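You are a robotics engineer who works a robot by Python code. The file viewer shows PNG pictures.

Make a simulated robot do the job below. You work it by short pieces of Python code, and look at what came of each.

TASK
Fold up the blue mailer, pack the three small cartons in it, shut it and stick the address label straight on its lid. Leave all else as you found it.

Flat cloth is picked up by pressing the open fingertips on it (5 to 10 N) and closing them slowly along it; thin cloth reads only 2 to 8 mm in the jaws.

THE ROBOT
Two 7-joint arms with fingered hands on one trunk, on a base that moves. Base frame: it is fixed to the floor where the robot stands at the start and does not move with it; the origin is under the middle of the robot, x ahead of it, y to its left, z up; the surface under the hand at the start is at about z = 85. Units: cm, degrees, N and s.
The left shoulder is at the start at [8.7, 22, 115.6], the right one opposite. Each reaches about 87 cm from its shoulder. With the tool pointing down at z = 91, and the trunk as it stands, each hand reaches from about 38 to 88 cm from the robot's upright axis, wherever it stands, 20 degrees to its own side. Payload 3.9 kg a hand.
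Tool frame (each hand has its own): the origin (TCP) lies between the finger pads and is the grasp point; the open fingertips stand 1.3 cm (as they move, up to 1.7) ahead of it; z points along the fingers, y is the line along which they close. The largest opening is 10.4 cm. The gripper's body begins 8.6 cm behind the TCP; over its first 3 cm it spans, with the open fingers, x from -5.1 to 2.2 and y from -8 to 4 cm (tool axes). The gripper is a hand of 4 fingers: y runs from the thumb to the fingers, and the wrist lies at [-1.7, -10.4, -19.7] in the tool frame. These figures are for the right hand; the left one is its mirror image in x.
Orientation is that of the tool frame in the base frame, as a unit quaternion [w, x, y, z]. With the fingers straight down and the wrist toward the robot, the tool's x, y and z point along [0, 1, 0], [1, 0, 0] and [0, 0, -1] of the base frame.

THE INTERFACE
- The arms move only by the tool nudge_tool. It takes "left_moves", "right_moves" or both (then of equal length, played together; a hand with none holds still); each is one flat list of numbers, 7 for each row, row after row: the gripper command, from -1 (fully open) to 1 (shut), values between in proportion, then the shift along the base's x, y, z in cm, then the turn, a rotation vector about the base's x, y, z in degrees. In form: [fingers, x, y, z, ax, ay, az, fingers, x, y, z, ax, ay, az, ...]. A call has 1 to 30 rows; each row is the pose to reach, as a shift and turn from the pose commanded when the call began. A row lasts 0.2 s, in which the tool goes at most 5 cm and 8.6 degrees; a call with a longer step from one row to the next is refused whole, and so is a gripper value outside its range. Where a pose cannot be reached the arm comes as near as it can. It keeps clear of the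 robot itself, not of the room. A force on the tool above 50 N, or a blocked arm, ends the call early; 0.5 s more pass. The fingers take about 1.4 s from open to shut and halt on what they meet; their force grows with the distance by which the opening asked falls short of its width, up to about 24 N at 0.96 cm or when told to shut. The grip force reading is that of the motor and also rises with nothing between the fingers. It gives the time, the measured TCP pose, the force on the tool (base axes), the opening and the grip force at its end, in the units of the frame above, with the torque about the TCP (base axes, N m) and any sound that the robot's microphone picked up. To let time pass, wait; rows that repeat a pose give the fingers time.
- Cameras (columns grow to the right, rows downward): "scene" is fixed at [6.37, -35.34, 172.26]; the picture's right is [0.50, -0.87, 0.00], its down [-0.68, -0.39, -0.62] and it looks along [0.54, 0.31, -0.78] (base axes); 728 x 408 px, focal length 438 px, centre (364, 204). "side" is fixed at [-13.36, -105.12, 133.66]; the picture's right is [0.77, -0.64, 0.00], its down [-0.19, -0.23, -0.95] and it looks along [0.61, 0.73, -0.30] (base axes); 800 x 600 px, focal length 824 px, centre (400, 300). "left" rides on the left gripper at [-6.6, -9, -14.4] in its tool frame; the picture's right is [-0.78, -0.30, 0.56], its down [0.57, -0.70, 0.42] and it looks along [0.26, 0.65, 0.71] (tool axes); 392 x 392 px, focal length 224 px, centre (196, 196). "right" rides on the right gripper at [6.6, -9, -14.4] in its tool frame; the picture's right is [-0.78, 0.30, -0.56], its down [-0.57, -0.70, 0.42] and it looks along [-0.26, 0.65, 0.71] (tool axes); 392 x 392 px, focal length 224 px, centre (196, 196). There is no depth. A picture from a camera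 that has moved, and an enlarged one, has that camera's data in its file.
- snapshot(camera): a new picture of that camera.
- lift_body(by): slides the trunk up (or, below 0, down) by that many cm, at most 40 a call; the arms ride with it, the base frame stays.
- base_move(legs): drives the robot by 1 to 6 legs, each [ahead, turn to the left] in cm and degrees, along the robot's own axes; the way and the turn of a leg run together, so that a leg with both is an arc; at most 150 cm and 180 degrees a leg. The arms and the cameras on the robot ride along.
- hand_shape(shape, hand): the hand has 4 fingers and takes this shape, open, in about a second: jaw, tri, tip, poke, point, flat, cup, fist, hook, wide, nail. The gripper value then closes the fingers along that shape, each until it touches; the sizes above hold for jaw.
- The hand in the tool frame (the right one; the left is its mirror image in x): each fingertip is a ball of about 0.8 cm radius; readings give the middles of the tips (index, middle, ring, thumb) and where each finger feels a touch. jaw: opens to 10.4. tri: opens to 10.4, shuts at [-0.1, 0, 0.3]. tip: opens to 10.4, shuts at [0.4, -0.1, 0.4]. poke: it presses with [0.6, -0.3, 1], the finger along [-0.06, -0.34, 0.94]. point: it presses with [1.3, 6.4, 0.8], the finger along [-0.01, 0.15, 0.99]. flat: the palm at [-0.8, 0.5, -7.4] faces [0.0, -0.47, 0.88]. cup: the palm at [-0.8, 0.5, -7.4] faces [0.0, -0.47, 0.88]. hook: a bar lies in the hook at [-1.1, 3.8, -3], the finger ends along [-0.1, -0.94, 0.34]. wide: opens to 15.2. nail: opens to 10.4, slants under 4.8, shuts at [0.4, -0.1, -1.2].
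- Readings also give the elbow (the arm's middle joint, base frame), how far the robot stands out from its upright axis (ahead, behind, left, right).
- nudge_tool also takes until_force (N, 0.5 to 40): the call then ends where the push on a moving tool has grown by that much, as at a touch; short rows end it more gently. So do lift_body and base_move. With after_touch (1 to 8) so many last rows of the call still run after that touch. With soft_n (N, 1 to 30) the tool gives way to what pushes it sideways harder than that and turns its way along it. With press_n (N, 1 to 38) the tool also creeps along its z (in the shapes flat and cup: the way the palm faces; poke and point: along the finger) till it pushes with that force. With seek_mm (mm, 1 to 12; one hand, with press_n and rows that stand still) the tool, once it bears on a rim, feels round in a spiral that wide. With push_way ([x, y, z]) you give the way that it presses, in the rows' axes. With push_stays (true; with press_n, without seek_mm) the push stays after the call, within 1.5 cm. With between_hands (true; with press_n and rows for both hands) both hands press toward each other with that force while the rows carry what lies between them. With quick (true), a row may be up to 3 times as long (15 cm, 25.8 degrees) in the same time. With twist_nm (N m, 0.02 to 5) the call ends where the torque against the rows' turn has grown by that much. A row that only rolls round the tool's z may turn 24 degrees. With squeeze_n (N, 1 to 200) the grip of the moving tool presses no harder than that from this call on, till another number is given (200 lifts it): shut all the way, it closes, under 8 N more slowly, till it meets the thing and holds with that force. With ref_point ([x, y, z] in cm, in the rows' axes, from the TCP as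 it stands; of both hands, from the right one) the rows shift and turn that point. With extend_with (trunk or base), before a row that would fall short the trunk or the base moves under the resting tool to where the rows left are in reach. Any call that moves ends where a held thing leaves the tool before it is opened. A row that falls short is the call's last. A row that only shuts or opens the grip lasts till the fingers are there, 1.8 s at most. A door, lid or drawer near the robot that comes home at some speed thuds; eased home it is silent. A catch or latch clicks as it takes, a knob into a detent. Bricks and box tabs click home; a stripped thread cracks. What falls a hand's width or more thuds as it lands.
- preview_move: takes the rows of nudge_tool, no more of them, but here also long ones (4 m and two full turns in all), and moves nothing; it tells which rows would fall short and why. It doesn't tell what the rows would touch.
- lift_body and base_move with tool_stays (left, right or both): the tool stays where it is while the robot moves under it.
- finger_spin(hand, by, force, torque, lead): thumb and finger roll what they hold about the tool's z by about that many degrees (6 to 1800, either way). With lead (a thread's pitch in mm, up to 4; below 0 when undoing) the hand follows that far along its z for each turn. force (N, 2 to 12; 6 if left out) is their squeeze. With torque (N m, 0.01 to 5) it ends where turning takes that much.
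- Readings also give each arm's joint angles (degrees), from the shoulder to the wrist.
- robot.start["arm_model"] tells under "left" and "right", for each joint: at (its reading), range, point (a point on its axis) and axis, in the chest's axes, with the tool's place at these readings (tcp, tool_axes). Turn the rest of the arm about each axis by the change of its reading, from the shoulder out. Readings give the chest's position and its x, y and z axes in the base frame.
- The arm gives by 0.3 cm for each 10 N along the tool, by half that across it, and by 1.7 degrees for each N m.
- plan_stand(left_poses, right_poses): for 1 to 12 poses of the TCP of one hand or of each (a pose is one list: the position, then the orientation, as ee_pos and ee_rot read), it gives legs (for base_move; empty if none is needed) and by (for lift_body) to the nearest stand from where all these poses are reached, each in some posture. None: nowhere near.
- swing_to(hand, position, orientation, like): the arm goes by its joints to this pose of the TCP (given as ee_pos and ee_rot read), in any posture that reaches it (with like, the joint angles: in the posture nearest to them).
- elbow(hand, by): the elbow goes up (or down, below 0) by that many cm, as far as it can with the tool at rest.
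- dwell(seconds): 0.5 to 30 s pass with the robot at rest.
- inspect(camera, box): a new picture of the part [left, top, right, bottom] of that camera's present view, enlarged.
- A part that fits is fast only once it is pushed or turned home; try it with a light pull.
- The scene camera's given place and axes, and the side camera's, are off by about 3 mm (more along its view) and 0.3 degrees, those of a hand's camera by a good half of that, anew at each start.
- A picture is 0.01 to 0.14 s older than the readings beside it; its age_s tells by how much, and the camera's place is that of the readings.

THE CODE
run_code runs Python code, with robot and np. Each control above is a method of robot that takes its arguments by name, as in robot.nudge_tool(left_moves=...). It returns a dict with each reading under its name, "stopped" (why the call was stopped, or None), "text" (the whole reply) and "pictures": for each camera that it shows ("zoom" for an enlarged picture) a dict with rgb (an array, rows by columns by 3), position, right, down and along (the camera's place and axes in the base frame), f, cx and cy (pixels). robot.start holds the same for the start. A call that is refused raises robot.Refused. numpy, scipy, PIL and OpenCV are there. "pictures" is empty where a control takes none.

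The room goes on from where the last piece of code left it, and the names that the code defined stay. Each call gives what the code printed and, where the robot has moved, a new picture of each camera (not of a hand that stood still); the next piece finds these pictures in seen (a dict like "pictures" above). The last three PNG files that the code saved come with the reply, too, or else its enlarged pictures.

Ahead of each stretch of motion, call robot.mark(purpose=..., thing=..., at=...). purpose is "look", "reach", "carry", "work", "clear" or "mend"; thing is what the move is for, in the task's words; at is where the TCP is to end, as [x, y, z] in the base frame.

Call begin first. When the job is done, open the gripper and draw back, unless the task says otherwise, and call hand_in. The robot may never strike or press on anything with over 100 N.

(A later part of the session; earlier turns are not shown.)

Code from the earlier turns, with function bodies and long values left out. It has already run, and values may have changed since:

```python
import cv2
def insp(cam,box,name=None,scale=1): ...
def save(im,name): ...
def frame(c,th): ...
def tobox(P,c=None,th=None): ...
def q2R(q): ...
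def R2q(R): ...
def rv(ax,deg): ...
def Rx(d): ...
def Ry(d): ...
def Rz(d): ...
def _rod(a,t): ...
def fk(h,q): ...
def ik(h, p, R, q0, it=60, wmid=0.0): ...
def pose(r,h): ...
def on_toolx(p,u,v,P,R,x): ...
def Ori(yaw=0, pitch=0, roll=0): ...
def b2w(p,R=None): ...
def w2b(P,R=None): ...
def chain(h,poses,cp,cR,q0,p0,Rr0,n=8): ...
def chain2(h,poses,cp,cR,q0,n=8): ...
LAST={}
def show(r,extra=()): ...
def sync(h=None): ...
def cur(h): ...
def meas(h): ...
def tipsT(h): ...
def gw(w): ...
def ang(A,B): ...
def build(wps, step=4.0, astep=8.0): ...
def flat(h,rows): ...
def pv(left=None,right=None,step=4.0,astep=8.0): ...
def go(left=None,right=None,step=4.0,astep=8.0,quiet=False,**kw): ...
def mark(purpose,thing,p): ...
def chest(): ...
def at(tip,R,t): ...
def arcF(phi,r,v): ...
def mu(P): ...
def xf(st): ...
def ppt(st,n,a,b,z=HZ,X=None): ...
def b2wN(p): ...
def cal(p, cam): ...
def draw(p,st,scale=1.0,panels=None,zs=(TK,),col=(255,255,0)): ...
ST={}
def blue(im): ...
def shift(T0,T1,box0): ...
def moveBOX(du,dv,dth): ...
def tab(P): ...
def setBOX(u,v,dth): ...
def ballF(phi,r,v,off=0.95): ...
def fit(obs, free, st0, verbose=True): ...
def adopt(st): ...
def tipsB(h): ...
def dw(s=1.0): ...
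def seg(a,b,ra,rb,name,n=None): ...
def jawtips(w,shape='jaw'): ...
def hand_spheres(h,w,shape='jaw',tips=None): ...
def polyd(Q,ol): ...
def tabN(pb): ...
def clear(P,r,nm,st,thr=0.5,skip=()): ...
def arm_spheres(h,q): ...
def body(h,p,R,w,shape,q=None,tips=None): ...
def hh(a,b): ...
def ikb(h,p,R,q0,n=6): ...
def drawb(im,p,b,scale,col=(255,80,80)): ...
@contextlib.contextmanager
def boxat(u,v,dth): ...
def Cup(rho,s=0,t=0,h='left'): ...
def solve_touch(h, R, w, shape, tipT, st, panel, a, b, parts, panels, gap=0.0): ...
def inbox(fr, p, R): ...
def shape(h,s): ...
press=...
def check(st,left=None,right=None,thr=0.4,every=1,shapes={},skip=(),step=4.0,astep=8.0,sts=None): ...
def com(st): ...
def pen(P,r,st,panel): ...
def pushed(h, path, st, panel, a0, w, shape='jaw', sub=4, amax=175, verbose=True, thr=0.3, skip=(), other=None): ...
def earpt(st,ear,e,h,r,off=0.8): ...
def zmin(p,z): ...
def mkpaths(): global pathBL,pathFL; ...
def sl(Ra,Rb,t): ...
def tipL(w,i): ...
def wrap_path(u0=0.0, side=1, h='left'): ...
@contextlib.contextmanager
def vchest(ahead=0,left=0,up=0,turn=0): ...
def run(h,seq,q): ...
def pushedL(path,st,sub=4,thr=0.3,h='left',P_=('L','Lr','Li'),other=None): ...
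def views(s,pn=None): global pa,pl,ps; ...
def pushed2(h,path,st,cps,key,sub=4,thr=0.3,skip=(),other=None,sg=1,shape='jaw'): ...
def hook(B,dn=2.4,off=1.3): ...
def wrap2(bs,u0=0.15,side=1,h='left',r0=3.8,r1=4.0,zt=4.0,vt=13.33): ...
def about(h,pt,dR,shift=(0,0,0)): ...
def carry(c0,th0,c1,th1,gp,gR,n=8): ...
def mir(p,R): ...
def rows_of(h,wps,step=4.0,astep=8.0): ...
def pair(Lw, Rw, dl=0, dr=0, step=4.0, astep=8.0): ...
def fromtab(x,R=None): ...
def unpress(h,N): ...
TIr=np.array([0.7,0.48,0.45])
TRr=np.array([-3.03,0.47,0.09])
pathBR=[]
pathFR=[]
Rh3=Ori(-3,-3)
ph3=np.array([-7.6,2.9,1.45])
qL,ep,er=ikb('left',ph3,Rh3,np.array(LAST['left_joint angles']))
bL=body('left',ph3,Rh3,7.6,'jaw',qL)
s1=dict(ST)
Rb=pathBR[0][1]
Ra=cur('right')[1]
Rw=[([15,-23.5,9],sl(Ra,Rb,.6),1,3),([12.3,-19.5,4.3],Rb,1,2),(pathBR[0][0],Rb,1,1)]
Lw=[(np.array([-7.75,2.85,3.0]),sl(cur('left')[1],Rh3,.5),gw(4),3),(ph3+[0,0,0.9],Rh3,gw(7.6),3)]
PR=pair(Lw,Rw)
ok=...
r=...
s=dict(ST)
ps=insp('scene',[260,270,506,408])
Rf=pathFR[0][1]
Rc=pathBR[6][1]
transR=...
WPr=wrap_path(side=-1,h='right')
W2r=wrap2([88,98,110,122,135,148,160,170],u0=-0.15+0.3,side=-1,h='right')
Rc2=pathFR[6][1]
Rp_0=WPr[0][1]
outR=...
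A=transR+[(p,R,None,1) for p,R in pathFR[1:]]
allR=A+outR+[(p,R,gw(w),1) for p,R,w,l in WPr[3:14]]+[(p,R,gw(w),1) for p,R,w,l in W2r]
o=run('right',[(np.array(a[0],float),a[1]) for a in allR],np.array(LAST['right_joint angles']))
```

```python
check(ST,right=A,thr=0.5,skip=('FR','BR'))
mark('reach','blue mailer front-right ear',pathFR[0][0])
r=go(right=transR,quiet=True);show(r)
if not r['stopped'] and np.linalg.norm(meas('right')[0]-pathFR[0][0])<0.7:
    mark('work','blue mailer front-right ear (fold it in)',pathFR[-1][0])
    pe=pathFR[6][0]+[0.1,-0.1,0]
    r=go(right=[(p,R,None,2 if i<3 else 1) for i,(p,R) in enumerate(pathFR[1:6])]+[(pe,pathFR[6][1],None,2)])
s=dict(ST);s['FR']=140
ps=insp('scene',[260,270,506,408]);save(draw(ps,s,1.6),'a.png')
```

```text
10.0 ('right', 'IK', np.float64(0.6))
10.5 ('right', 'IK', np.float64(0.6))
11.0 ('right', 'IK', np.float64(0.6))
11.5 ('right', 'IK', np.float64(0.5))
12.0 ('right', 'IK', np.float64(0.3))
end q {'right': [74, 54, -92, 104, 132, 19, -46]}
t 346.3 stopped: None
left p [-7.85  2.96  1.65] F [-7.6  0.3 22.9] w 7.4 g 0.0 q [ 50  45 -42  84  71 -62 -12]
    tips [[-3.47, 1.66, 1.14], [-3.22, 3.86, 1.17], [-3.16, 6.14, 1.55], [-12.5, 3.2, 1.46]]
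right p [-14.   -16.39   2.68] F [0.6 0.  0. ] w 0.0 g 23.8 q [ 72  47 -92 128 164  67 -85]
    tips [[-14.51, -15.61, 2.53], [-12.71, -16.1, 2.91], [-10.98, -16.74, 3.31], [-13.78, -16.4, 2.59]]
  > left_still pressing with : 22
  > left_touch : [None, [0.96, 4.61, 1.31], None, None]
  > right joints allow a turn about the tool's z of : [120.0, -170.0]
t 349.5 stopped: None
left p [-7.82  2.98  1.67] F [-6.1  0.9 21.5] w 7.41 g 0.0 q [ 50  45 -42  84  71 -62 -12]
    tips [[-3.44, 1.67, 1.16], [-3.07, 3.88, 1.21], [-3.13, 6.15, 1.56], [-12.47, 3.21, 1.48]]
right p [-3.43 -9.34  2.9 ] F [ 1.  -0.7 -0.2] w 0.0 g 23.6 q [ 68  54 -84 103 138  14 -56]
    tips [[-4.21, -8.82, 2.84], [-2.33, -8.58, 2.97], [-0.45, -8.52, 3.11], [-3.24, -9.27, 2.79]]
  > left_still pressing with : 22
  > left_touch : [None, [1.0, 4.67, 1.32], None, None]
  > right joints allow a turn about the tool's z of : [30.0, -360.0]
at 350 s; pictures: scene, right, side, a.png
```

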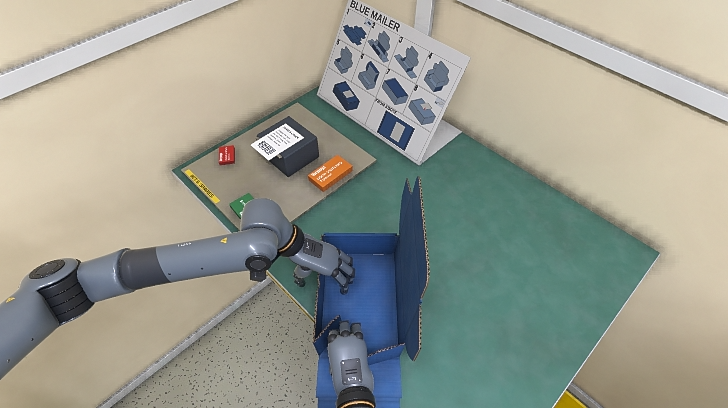

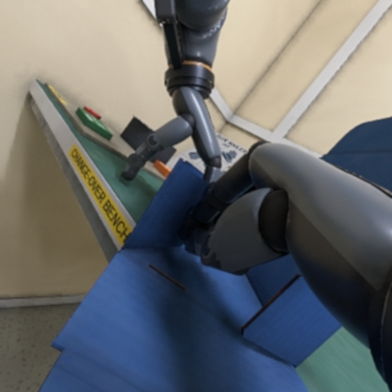

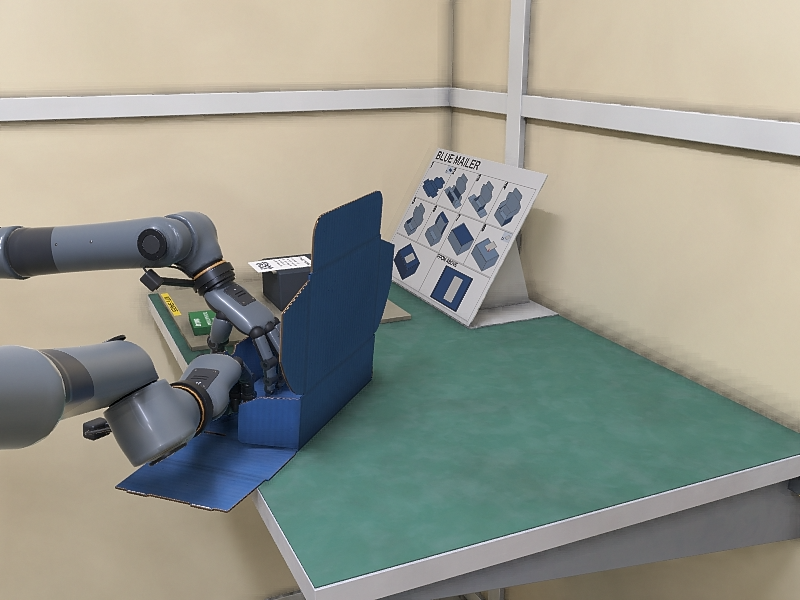

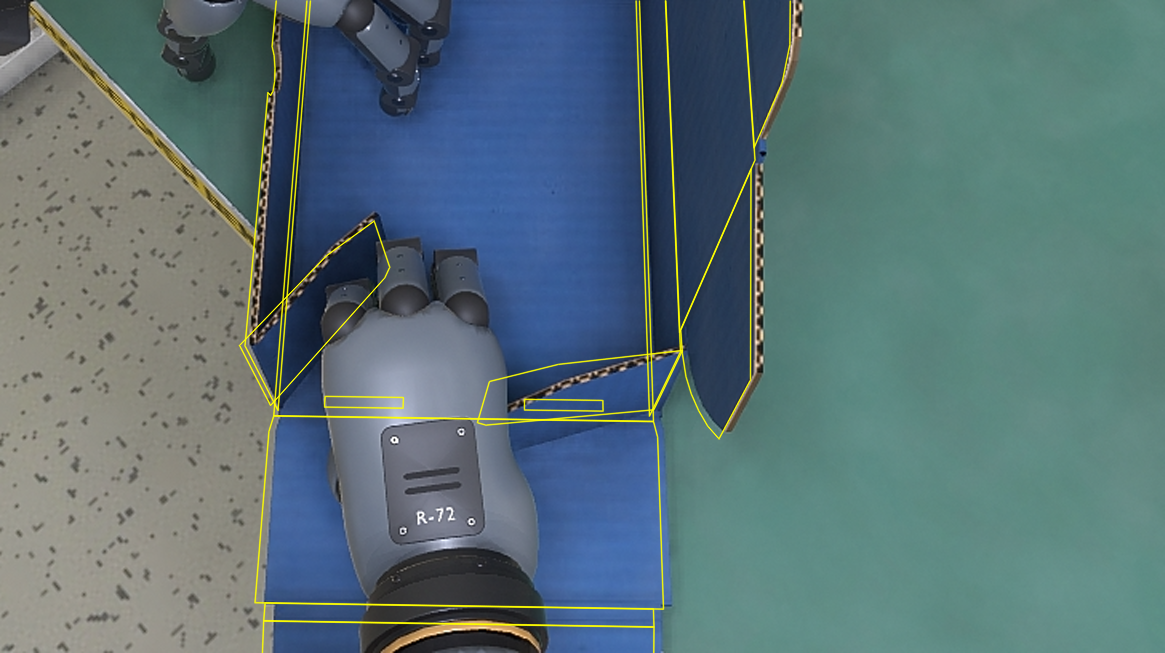

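```python
pr=insp('right',[200,230,362,392]);save(cv2.resize(pr['rgb'],None,fx=2.5,fy=2.5,interpolation=cv2.INTER_CUBIC),'b.png')
pa=insp('side',[200,360,340,465]);save(cv2.resize(pa['rgb'],None,fx=1.5,fy=1.5,interpolation=cv2.INTER_CUBIC),'a.png')
```

```text
at 350 s; pictures: b.png, a.png
```

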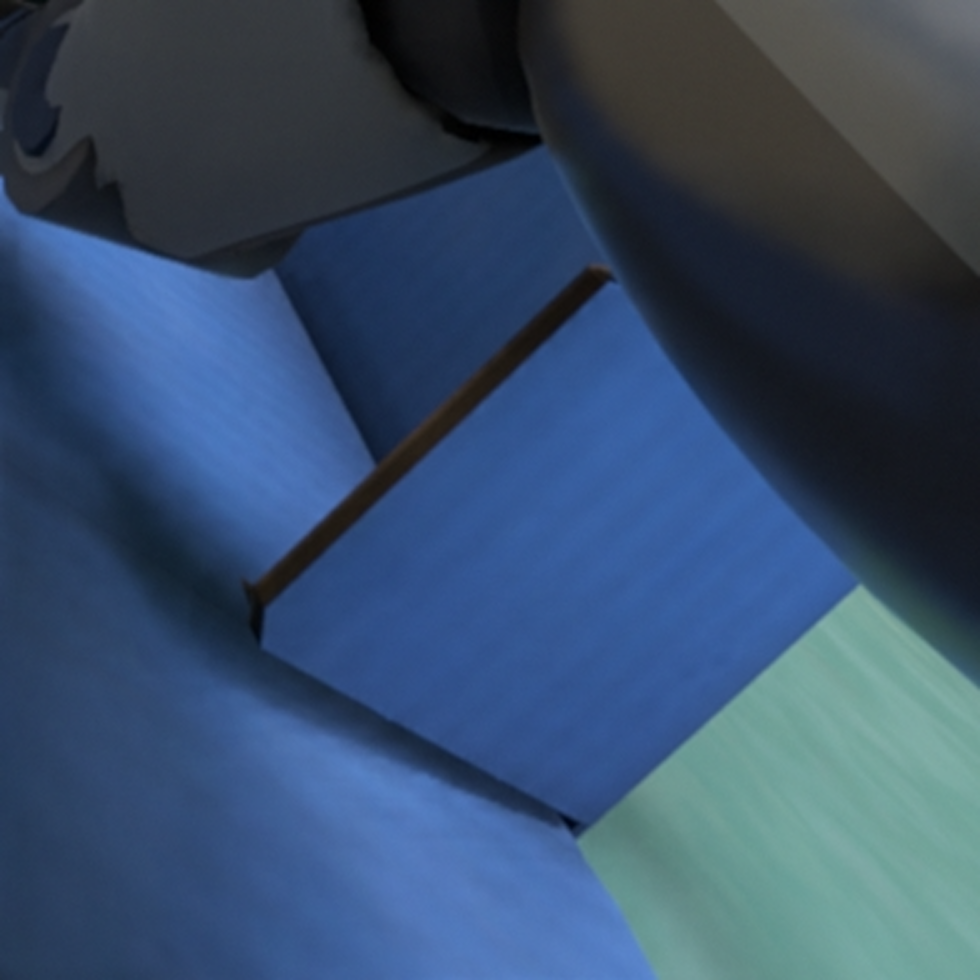

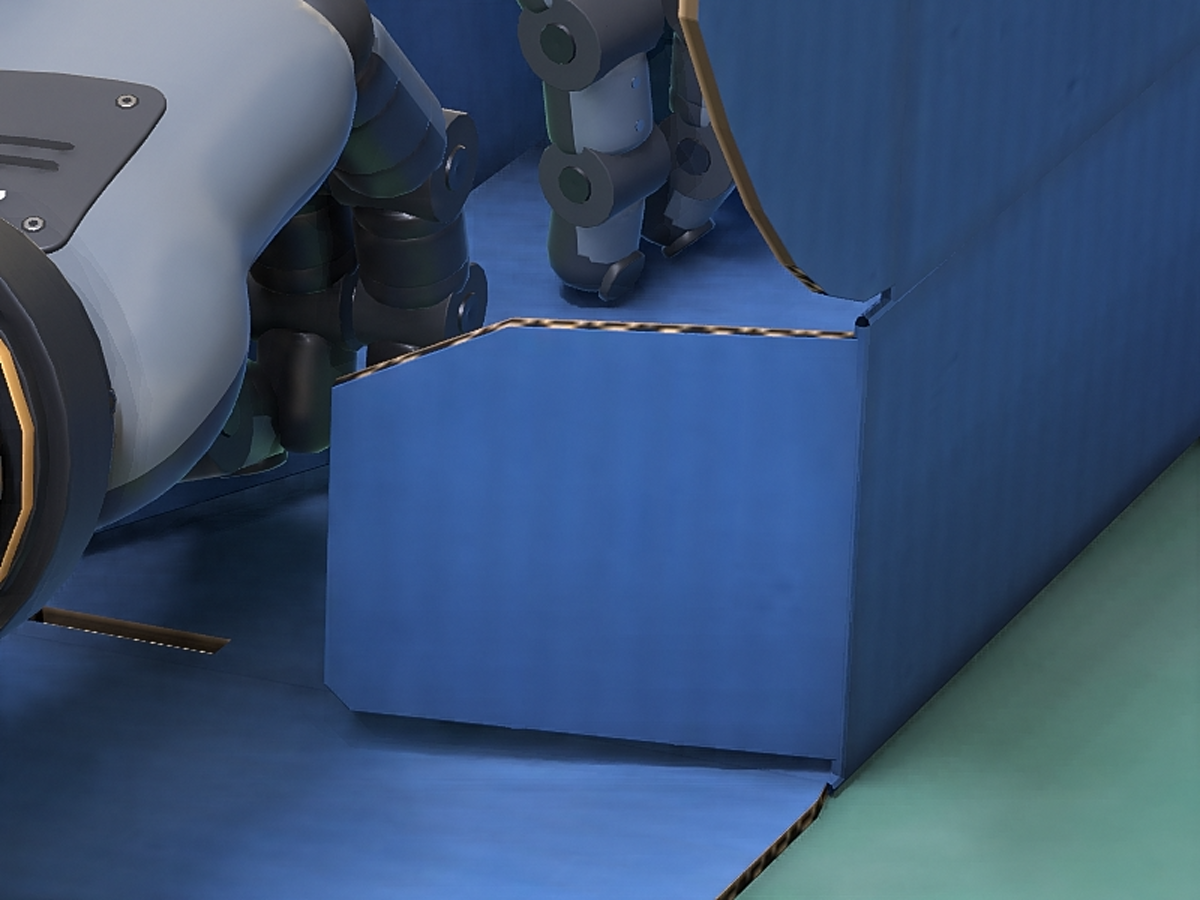

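```python
obs=[(pa,1.5,333,386,'BR',13.5,-19.6,0),(pa,1.5,510,325,'BR',14.75,-17,0),(pa,1.5,326,684,'BR',8.7,-19.6,0),(pa,1.5,352,710,'BR',8.3,-19.2,0),(pa,1.5,862,320,'B',15.35,-12.08,0.1),(pa,1.5,833,792,'base',7.95,-12.35,0.1),(pa,1.5,130,632,'base',-4.2,-11.72,0.3),
(pr,2.5,615,283,'BR',13.5,-19.6,0),(pr,2.5,266,606,'BR',8.7,-19.6,0),(pr,2.5,262,648,'BR',8.3,-19.2,0),(pr,2.5,580,822,'BR',8.3,-12.08,0),
(ps,1.6,686,347,'B',15.35,-12.08,0.15),(ps,1.6,672,605,'R',8.1,-19.75,0.3),(ps,1.6,266,602,'R',-8.1,-19.75,0.3),(ps,1.6,253,343,'F',-15.3,-12.08,0.15),(ps,1.6,377,213,'FR',-13.5,-19.6,0.15),(ps,1.6,560,386,'BR',14.75,-17,0.15),(ps,1.6,762,152,'lid',30.85,-11.3,0.15)]
s0=dict(ST);s0.update(BR=75,FR=140)
st=fit(obs,['du','dv','dth','F','B','lid','FR','BR'],s0)
print(ppt(st,'BR',8.3,-19.2,0),ppt(st,'BR',8.7,-19.6,0))
save(draw(pa,st,1.5),'a.png');save(draw(ps,st,1.6),'b.png')
```

```text
{'du': 0.23, 'dv': 0.16, 'dth': 0.51, 'F': 85.49, 'B': 84.74, 'lid': 0.47, 'FR': 144.19, 'BR': 71.97} res [0.09 0.06 0.09 0.07 0.11 0.13 0.19 0.15 0.18 0.17 0.12 0.17 0.1  0.06 0.04 0.04 0.41 0.04]
[  1.64719491 -14.25666153   1.11502758] [  1.30622961 -14.38350699   1.54821679]
at 350 s; pictures: a.png, b.png
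```

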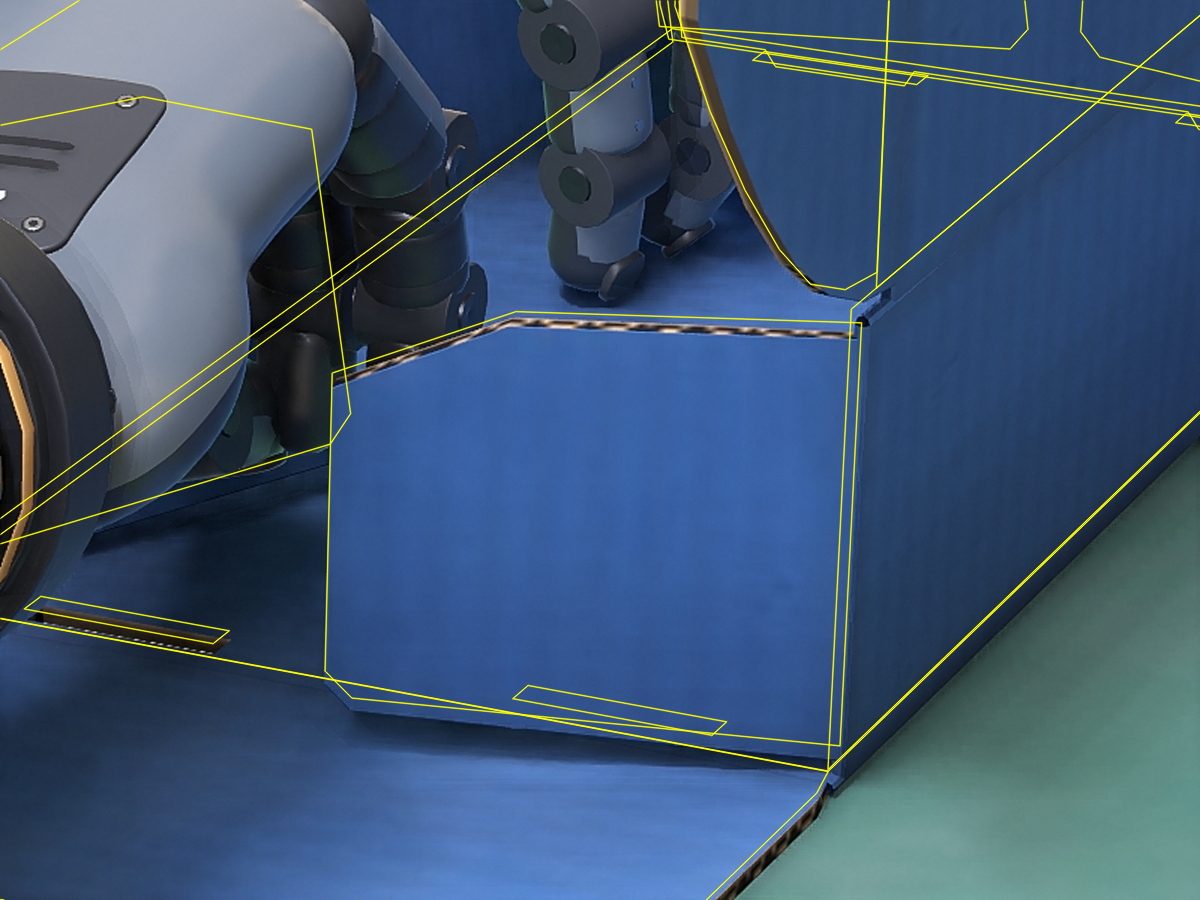

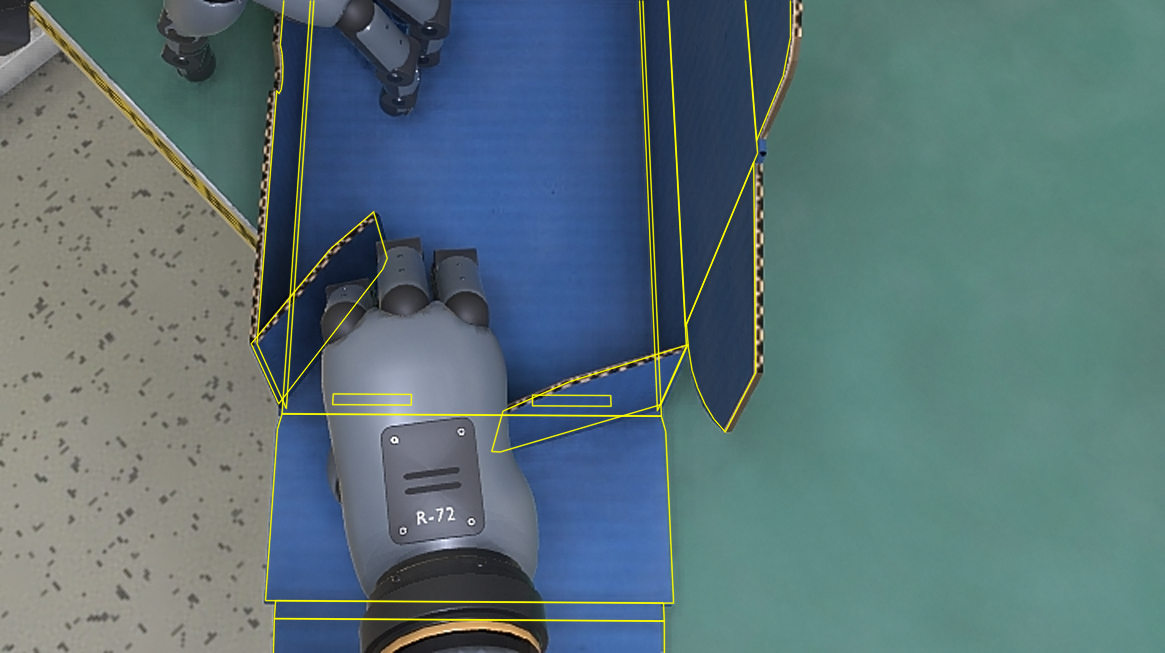

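```python
st['BR']=72;adopt(st)
R1=Ori(92,42)
re=[([-3.2,-12,3.3],Rc2,None,1),([-2.3,-15.6,3.3],sl(Rc2,R1,.6),None,2),([-0.6,-16.9,3.3],R1,None,1),([1.0,-16.2,3.3],R1,None,1),([1.4,-13.5,3.2],Ori(89,42),None,1),(pathBR[5][0]+[0,0,0.1],pathBR[5][1],None,1)]
s=dict(ST);s['FR']=85
_=pushed('right',[(np.array(a[0],float),a[1]) for a in re[1:]]+[(np.array([1.35,-8.75,3.2]),pathBR[6][1])],s,'BR',72,0)
mark('work','blue mailer back-right ear (crease it further)',[1.35,-8.75,3.2])
r=go(right=re,quiet=True)
r=go(right=[([1.3,-8.95,3.2],pathBR[6][1],None,2)],until_force=5)
dw(2.5)
s=dict(ST);s['BR']=145;s['FR']=85
ps=insp('scene',[260,270,506,408]);save(draw(ps,s,1.6),'a.png')
```

```text
box in table frame [-11.17  10.79] -44.9 robot in box frame [-45.  -56.3  29.8]
0 [ -2.3 -15.6   3.3] BR 76.5 ring2 gap 0.0 at [ 12.6 -20.2] {}  [68, 65, -88, 115, 135, 20, -52] 
1 [ -0.6 -16.9   3.3] BR 76.5 middle3 gap 1.3 at [ 10.6 -20.5] {}  [68, 67, -89, 116, 134, 21, -51] 
2 [  1.  -16.2   3.3] BR 76.5 index3 gap 0.7 at [ 10.6 -20.6] {}  [67, 67, -88, 113, 131, 19, -48] 
3 [  1.4 -13.5   3.2] BR 94.0 middle3 gap 0.0 at [ 10.7 -17.7] {}  [73, 62, -93, 109, 138, 23, -50] 
4 [  0.9 -11.2   3.2] BR 119.0 ring2 gap 0.0 at [ 12.8 -16.5] {}  [78, 57, -96, 106, 146, 28, -53] 
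5 [ 1.4 -8.8  3.2] BR 143.0 ring3 gap 0.0 at [ 11.2 -17.2] {}  [81, 51, -98, 101, 152, 32, -56] 
t 352.8 stopped: None
left p [-7.83  2.9   1.65] F [-3.6  1.3 21.6] w 7.38 g 0.0 q [ 50  45 -42  84  71 -62 -12]
    tips [[-3.46, 1.56, 1.14], [-3.19, 3.76, 1.26], [-3.11, 6.04, 1.54], [-12.47, 3.18, 1.46]]
right p [ 1.43 -8.8   2.84] F [0.5 0.1 0.6] w 0.0 g 24.2 q [ 74  53 -90 101 154  28 -63]
    tips [[0.82, -8.08, 2.79], [2.7, -8.37, 2.9], [4.52, -8.82, 3.03], [1.63, -8.79, 2.72]]
  > left_still pressing with : 22
  > left_touch : [None, [1.04, 4.61, 1.24], None, None]
  > right_touch : [None, None, None, [1.53, -1.89, -6.13]]
  > right joints allow a turn about the tool's z of : [10.0, -330.0]
t 355.3 {'left_mean force': [-3.52, 0.92, 21.97], 'right_mean force': [0.24, -0.08, 0.03]} {'left_touch': [None, [0.99, 4.58, 1.31], None, None], 'right_touch': [None, None, None, [1.53, -1.88, -6.11]]}
at 355 s; pictures: scene, right, side, a.png
```

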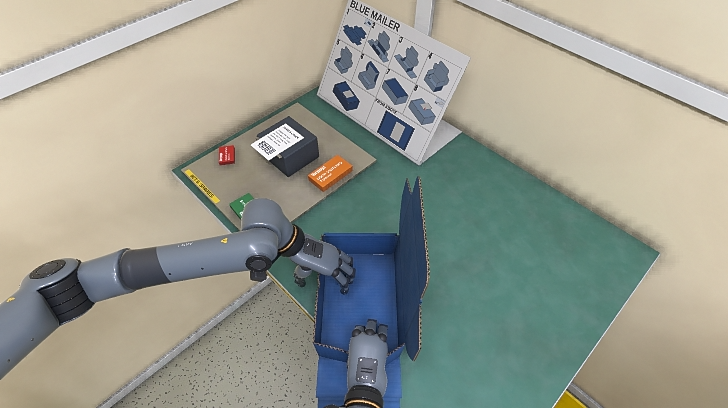

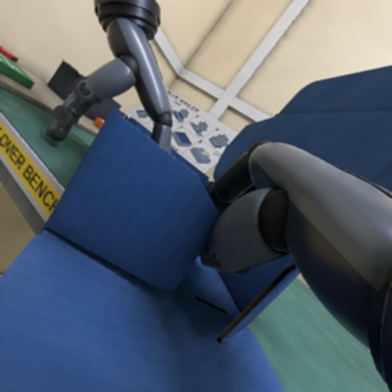

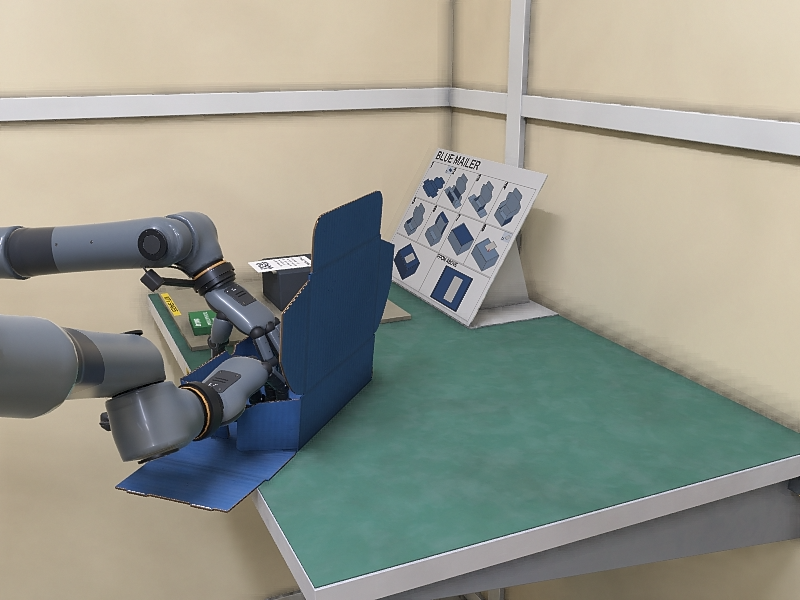

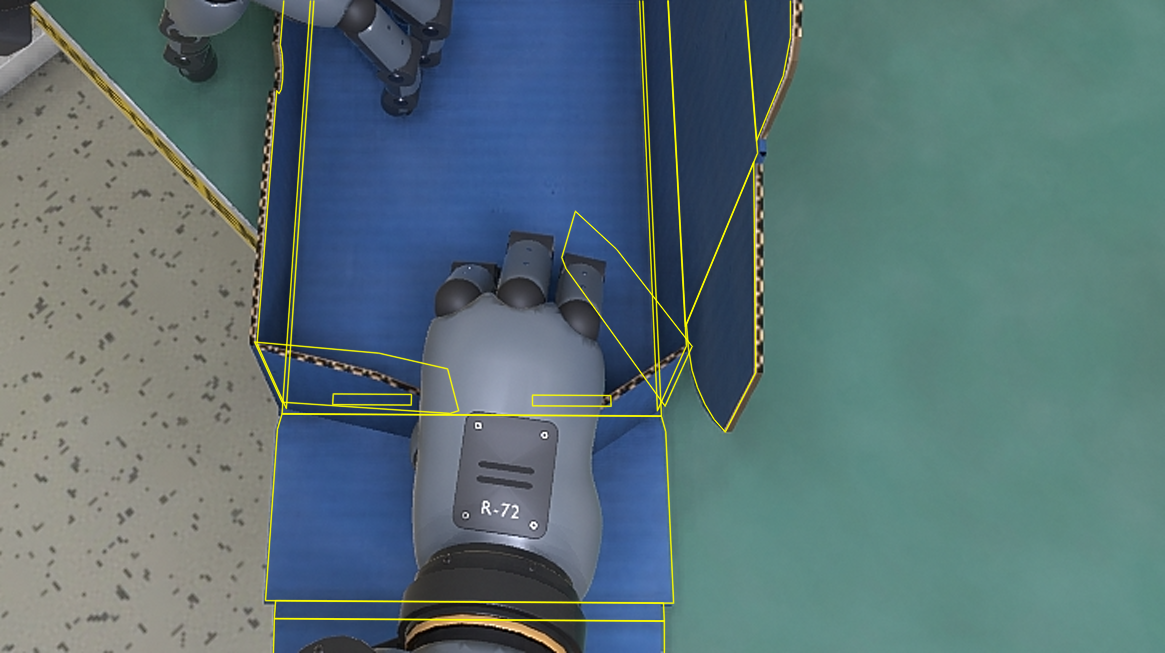

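```python
ST.update(BR=55,FR=77)
p,R=cur('right');R1=Ori(92,42)
lift=[(p+[0.3,0,3.5],R,None,2),(p+[0.4,-0.5,7.6],R,None,2),([2.6,-14.5,11],sl(R,R1,.5),None,2),([3.3,-19.5,9.5],R1,None,2),([3.3,-19.4,3.5],R1,None,2)]
check(ST,right=lift,thr=0.5)
push=[([3.3,-19.4,3.5],R1),([3.1,-16.3,3.4],R1),([2.6,-13.5,3.3],Ori(90,42)),([2.0,-11.4,3.3],Ori(86,42)),([2.2,-9.6,3.3],Ori(83,42)),([2.7,-8.8,3.3],Ori(81,42))]
_=pushed('right',[(np.array(a),b) for a,b in push],ST,'BR',55,0,thr=1.0)
```

```text
end q {'right': [70, 72, -95, 116, 117, 22, -33]}
0 [  3.3 -19.4   3.5] BR 55 index3 gap 1.3 at [ 11.  -20.5] {}  [61, 73, -84, 116, 120, 16, -40] 
1 [  3.1 -16.3   3.4] BR 68.5 index3 gap 0.0 at [ 10.9 -18.8] {}  [65, 67, -85, 111, 125, 16, -43] 
2 [  2.6 -13.5   3.3] BR 95.0 middle3 gap 0.0 at [ 10.9 -16.6] {}  [71, 62, -90, 107, 134, 20, -48] 
3 [  2.  -11.4   3.3] BR 124.5 ring2 gap 0.0 at [ 13.  -15.4] {}  [77, 57, -95, 105, 144, 26, -52] 
4 [ 2.2 -9.6  3.3] BR 145.5 ring3 gap 0.0 at [ 11.4 -16. ] {}  [80, 53, -97, 102, 149, 30, -54] 
5 [ 2.7 -8.8  3.3] BR 156.5 ring3 gap 0.0 at [ 11.4 -16.2] {}  [81, 52, -98, 100, 152, 31, -55]
at 355 s; pictures: none, as the robot has not moved
```

```python
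mark('mend','blue mailer back-right ear (crease it again)',push[-1][0])
r=go(right=lift+[(a,b,None,1) for a,b in push[1:4]],quiet=True)
if not r['stopped']:
    r=go(right=[(a,b,None,2) for a,b in push[4:]],until_force=4)
s=dict(ST);s['BR']=152
ps=insp('scene',[260,270,506,408]);save(draw(ps,s,1.6),'a.png')
```

```text
t 360.3 stopped: None
left p [-7.84  2.9   1.65] F [-4.2  1.  22.6] w 7.41 g 0.0 q [ 50  45 -42  84  71 -62 -12]
    tips [[-3.47, 1.56, 1.15], [-3.17, 3.75, 1.19], [-3.12, 6.03, 1.55], [-12.49, 3.18, 1.45]]
right p [ 2.7  -8.58  3.12] F [-1.9 -0.1 -0.4] w 0.0 g 23.5 q [ 80  52 -97  99 152  31 -55]
    tips [[2.11, -7.85, 3.06], [3.98, -8.18, 3.19], [5.69, -8.71, 3.39], [2.91, -8.57, 3.01]]
  > left_still pressing with : 22
  > left_touch : [None, [0.96, 4.75, 1.23], None, None]
  > right_touch : [None, None, [-3.82, 1.9, -0.68], None]
  > right joints allow a turn about the tool's z of : [10.0, -30.0]
at 360 s; pictures: scene, right, side, a.png
```

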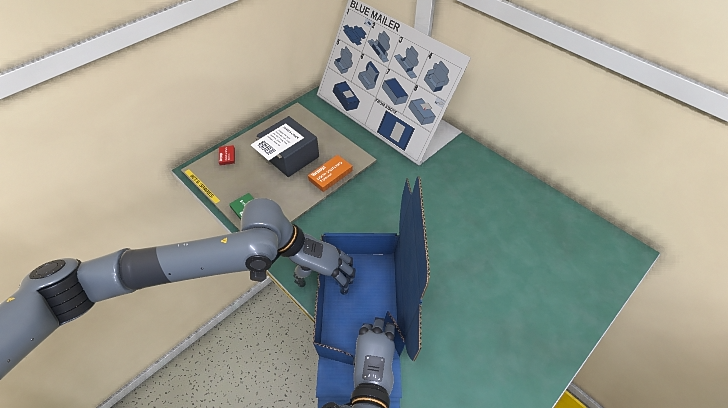

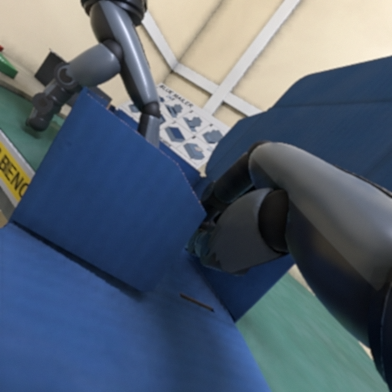

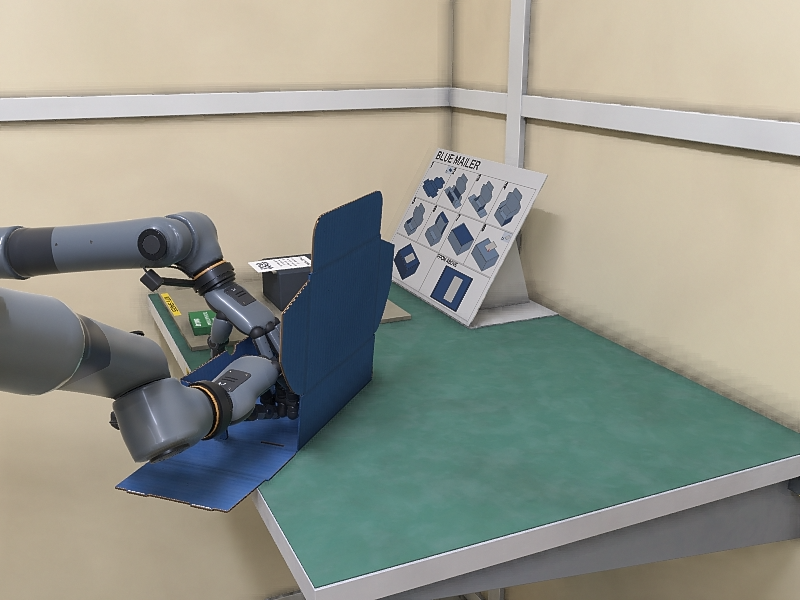

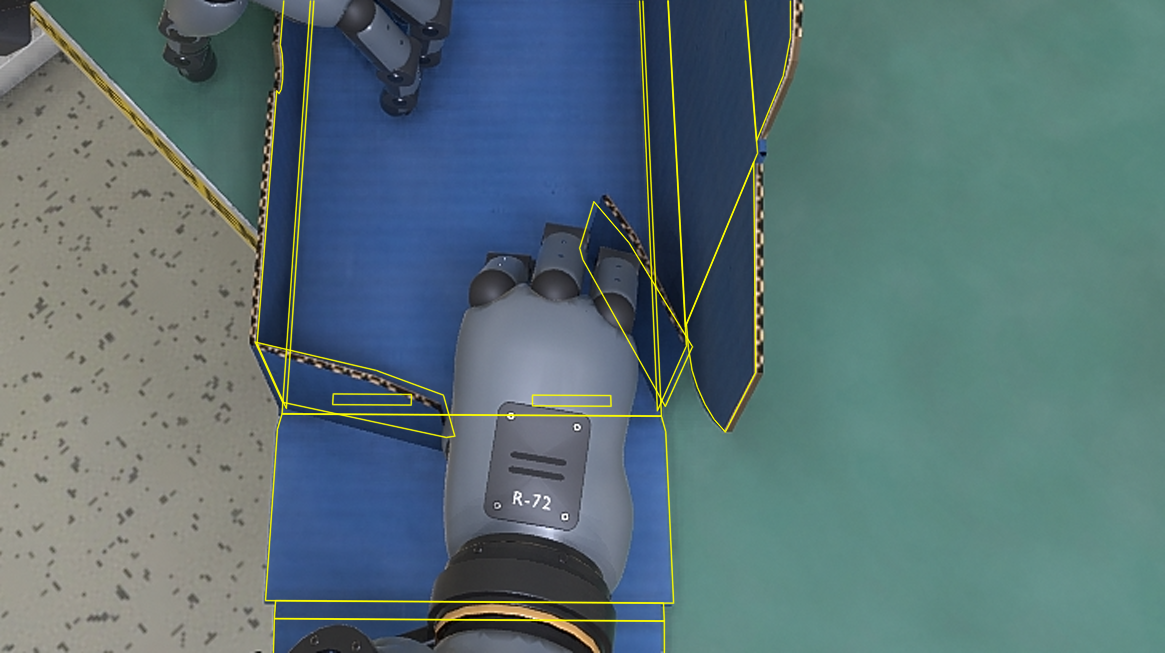

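```python
ST.update(BR=88,FR=74)
ret=[([2.2,-9.8,3.3],Ori(83,42),None,1),([2.0,-11.4,3.3],Ori(86,42),None,2),([2.3,-13.5,3.3],Ori(89,42),None,2),([2.0,-15.8,3.3],Ori(90,42),None,1),([0,-17.2,3.3],Ori(90,42),None,1),([-3.5,-17.2,3.3],Ori(89,42),None,1)]
pushF=[([-3.5,-17.2,3.3],Ori(89,42)),([-5.3,-16.3,3.3],Ori(88,42)),([-4.9,-13.5,3.3],Ori(90,42)),([-4.3,-11.4,3.3],Ori(94,42)),([-4.4,-9.6,3.3],Ori(97,42)),([-4.9,-8.8,3.3],Ori(99,42))]
check(ST,right=ret,thr=0.6,skip=('BR',))
_=pushed('right',[(np.array(a),b) for a,b in pushF],ST,'FR',74,0,thr=1.2,other=bL)
```

```text
end q {'right': [78, 65, -99, 121, 142, 32, -54]}
0 [ -3.5 -17.2   3.3] FR 74 middle3 gap 1.6 at [-10.9 -18.8] {}  [77, 65, -99, 121, 143, 32, -55] (16.2, 'middle3', 'index1')
1 [ -5.3 -16.3   3.3] FR 74 ring2 gap 0.9 at [-12.8 -19. ] {}  [79, 62, -99, 121, 147, 36, -58] (15.4, 'middle2', 'index1')
2 [ -4.9 -13.5   3.3] FR 99.0 index3 gap 0.0 at [-11.1 -14.6] {}  [79, 58, -98, 115, 146, 32, -56] (12.5, 'middle2', 'index1')
3 [ -4.3 -11.4   3.3] FR 131.5 index3 gap 0.0 at [-11.1 -15.4] {}  [78, 56, -96, 110, 140, 25, -51] (10.3, 'middle3', 'index1')
4 [-4.4 -9.6  3.3] FR 150.0 index3 gap 0.0 at [-11.1 -16.4] {}  [76, 53, -94, 105, 135, 21, -47] (8.5, 'ring2', 'index1')
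5 [-4.9 -8.8  3.3] FR 160.0 index3 gap 0.0 at [-11.2 -16.7] {}  [75, 52, -93, 103, 131, 19, -45] (7.5, 'ring2', 'index1')
at 360 s; pictures: none, as the robot has not moved
```

```python
pushF[-1]=([-4.7,-8.95,3.3],Ori(99,42))
mark('mend','blue mailer front-right ear (crease it again)',pushF[-1][0])
r=go(right=ret+[(a,b,None,1) for a,b in pushF[1:4]],quiet=True)
if not r['stopped']:
    r=go(right=[(a,b,None,2) for a,b in pushF[4:]],until_force=4)
s=dict(ST);s['FR']=157
ps=insp('scene',[260,270,506,408]);save(draw(ps,s,1.6),'a.png')
```

```text
t 365.5 stopped: None
left p [-7.71  2.9   1.71] F [-2.4  1.2 23.1] w 7.4 g 0.1 q [ 50  45 -42  84  71 -62 -12]
    tips [[-3.34, 1.56, 1.21], [-3.05, 3.75, 1.25], [-3.0, 6.03, 1.61], [-12.36, 3.17, 1.51]]
right p [-4.51 -8.84  2.96] F [ 0.6 -0.5  0.1] w 0.0 g 24.2 q [ 72  52 -89 103 131  16 -47]
    tips [[-5.3, -8.33, 2.9], [-3.42, -8.06, 3.03], [-1.58, -7.99, 3.23], [-4.31, -8.77, 2.85]]
  > left_still pressing with : 22
  > left_touch : [None, [0.99, 4.64, 1.33], None, None]
  > right joints allow a turn about the tool's z of : [30.0, -360.0]
at 366 s; pictures: scene, right, side, a.png
```

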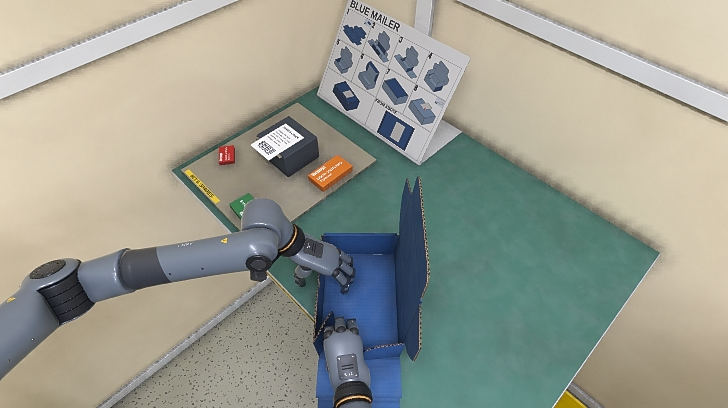

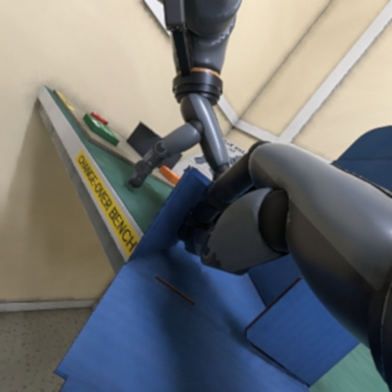

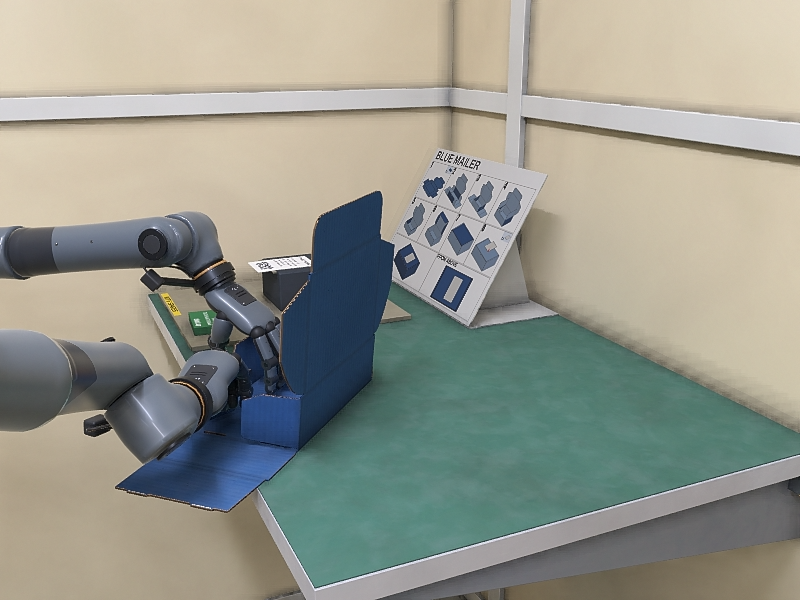

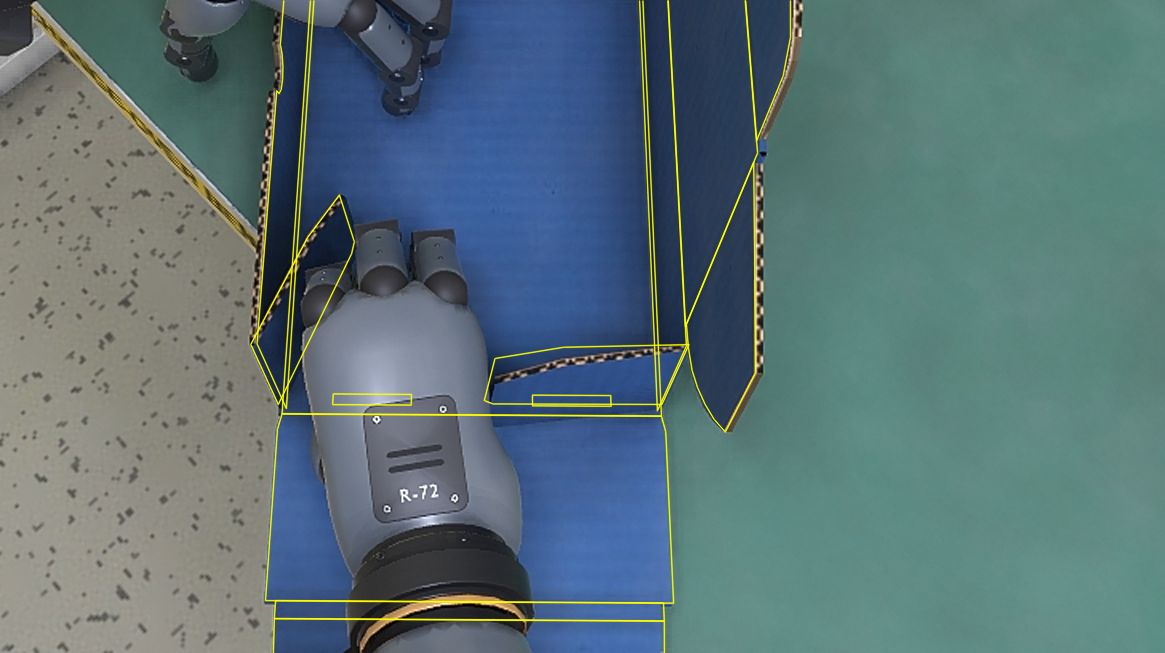

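```python
ST.update(BR=82,FR=85)
WPr=wrap_path(side=-1,h='right');Rp_0=WPr[0][1];Rc2=Ori(90,43)
outR=[([-4.4,-9.8,3.3],Ori(97,42),None,1),([-4.3,-11.4,3.3],Ori(94,42),None,2),([-4.6,-13.5,3.3],Ori(91,42),None,2),([-4.3,-16.2,3.5],Rc2,None,1),([-2.6,-23,3.9],sl(Rc2,Rp_0,.5),gw(0.5),2),([-1.5,-28.5,3.4],sl(Rc2,Rp_0,.8),gw(3),2),([-1.1,-32.2,0.8],Rp_0,gw(6),2),([-1.1,-33.2,-2.6],Rp_0,gw(8),2),(WPr[1][0]+[0,-0.2,-0.4],WPr[1][1],gw(8),1)]
check(ST,right=outR,thr=0.5,skip=('FR',))
mark('reach','blue mailer right side wall',outR[-1][0])
r=go(right=outR)
print(LAST['right_elbow'])
ps=insp('scene',[260,270,506,408]);save(draw(ps,ST,1.6),'a.png')
```

```text
end q {'right': [30, 78, -84, 121, 78, 42, -24]}
t 369.7 stopped: None
left p [-7.8   2.86  1.76] F [-3.   0.6 21.5] w 7.4 g 0.1 q [ 50  45 -42  84  71 -62 -12]
    tips [[-3.43, 1.52, 1.25], [-3.13, 3.72, 1.29], [-3.09, 6.0, 1.65], [-12.45, 3.14, 1.57]]
right p [ -1.07 -32.55  -5.73] F [ 0.4 -0.7 -0.5] w 8.15 g 0.0 q [  46   78 -102  120   83   49  -25]
    tips [[-2.23, -29.33, -2.25], [-0.08, -29.27, -2.22], [2.37, -29.49, -1.95], [-1.0, -35.3, -9.81]]
  > left_still pressing with : 22
  > left_touch : [None, [1.01, 4.59, 1.3], None, None]
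  > right joints allow a turn about the tool's z of : [80.0, -180.0]
[-21.63, -54.29, 110.85]
at 370 s; pictures: scene, right, side, a.png
```

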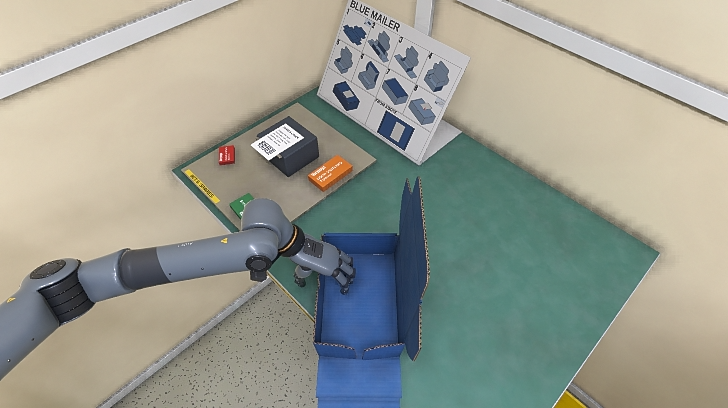

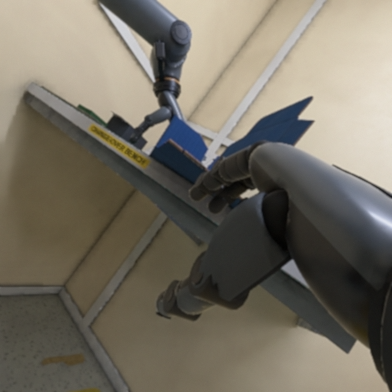

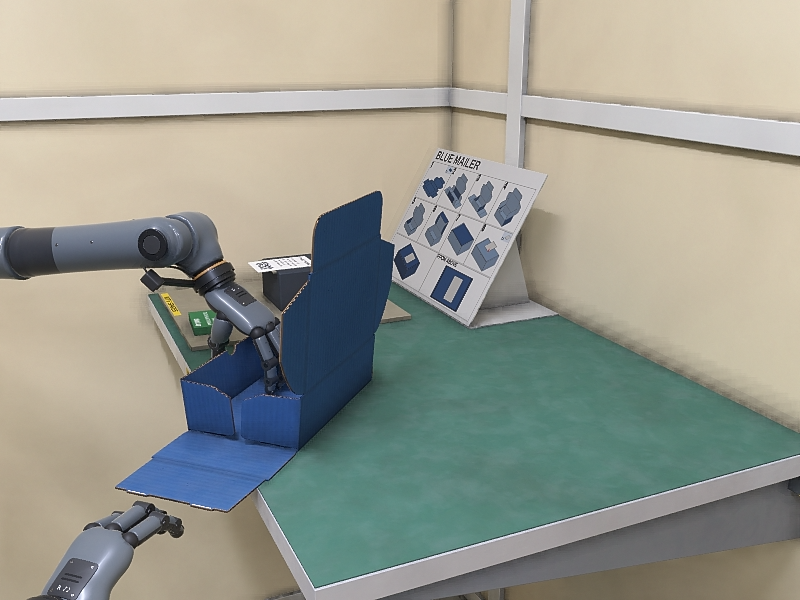

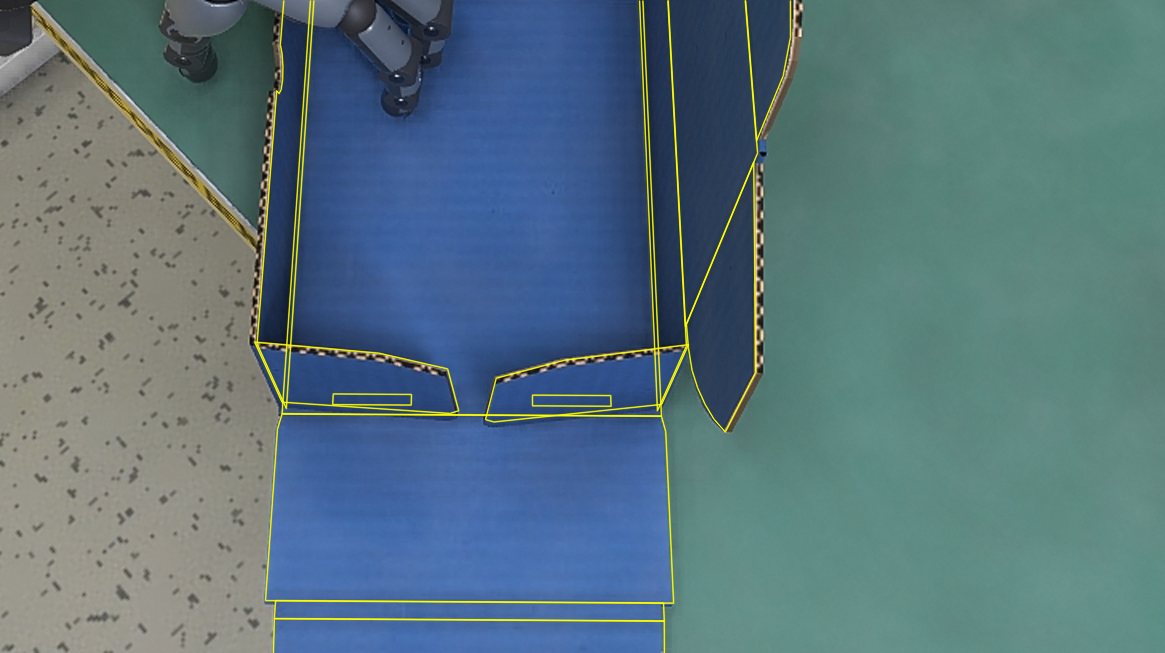

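```python
W2r=wrap2([88,98,110,122,135,148,160,170],u0=0.0,side=-1,h='right')
rest=[(p,R) for p,R,w,l in WPr[2:14]]+[(p,R) for p,R,w,l in W2r]
cp,cR=chest()
for q0 in([20,70,-70,120,75,35,-25],[0,55,-50,120,65,28,-20],[-15,40,-38,120,50,20,-10],[-20,30,-30,118,35,17,0]):
    q,ep,er=ikb('right',*cur('right'),np.array(q0,float));out_=fk('right',q)
    el=cp+cR@np.array(out_[2][3]);o=run('right',rest,q)
    print(np.round(q),round(ep,2),'elbow',np.round(el,1));print('   j5',np.round(o[:,4]).astype(int));print('   j6',np.round(o[:,5]).astype(int),np.round(o[-1]))
q=np.array(LAST['right_joint angles']);print(np.round(cp+cR@np.array(fk('right',q)[2][3]),1))
```

```text
[ 18.  77. -71. 121.  72.  37. -21.] 0.0 elbow [-28.1 -53.5 106.8]
   j5 [ 76  79  86  94 104 113 118 119 121 122 121 119 148 152 156 156 154 147 134 114]
   j6 [ 33  31  29  26  23  21  20  20  20  20  20  19  22  24  24  22  18  11   3 -11] [ 120.   33. -132.   95.  114.  -11.   24.    0.]
[  2.  70. -52. 119.  58.  28. -13.] 0.0 elbow [-32.2 -51.6 102.9]
   j5 [59 62 67 72 70 63 59 58 56 56 56 57 41 37 35 33 33 34 37 42]
   j6 [ 24  20  15   6  -8 -14 -16 -16 -17 -17 -16 -14 -35 -42 -49 -56 -63 -71 -77 -80] [ 45.  19. -34.  92.  42. -80.   6.   0.]
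[ -6.  63. -43. 117.  42.  24.  -2.] 0.0 elbow [-34.6 -49.5 100. ]
   j5 [42 44 45 45 45 44 43 42 42 41 41 42 37 36 35 36 38 41 44 46]
   j6 [ 20  16  11   6   0  -5  -7  -7  -8  -8  -7  -6 -27 -34 -42 -49 -57 -64 -71 -77] [ 48.  25. -39.  93.  46. -77.  10.   0.]
[-10.  59. -39. 114.  29.  22.   8.] 0.0 elbow [-35.8 -47.8  98.1]
   j5 [29 29 30 30 30 30 29 29 29 29 29 29 30 31 34 37 41 46 50 54]
   j6 [ 19  16  11   7   2  -2  -3  -4  -5  -5  -4  -3 -21 -27 -35 -42 -49 -57 -64 -70] [ 54.  33. -49.  94.  54. -70.  15.   0.]
[-21.9 -54.1 111. ]
at 370 s; pictures: none, as the robot has not moved
```

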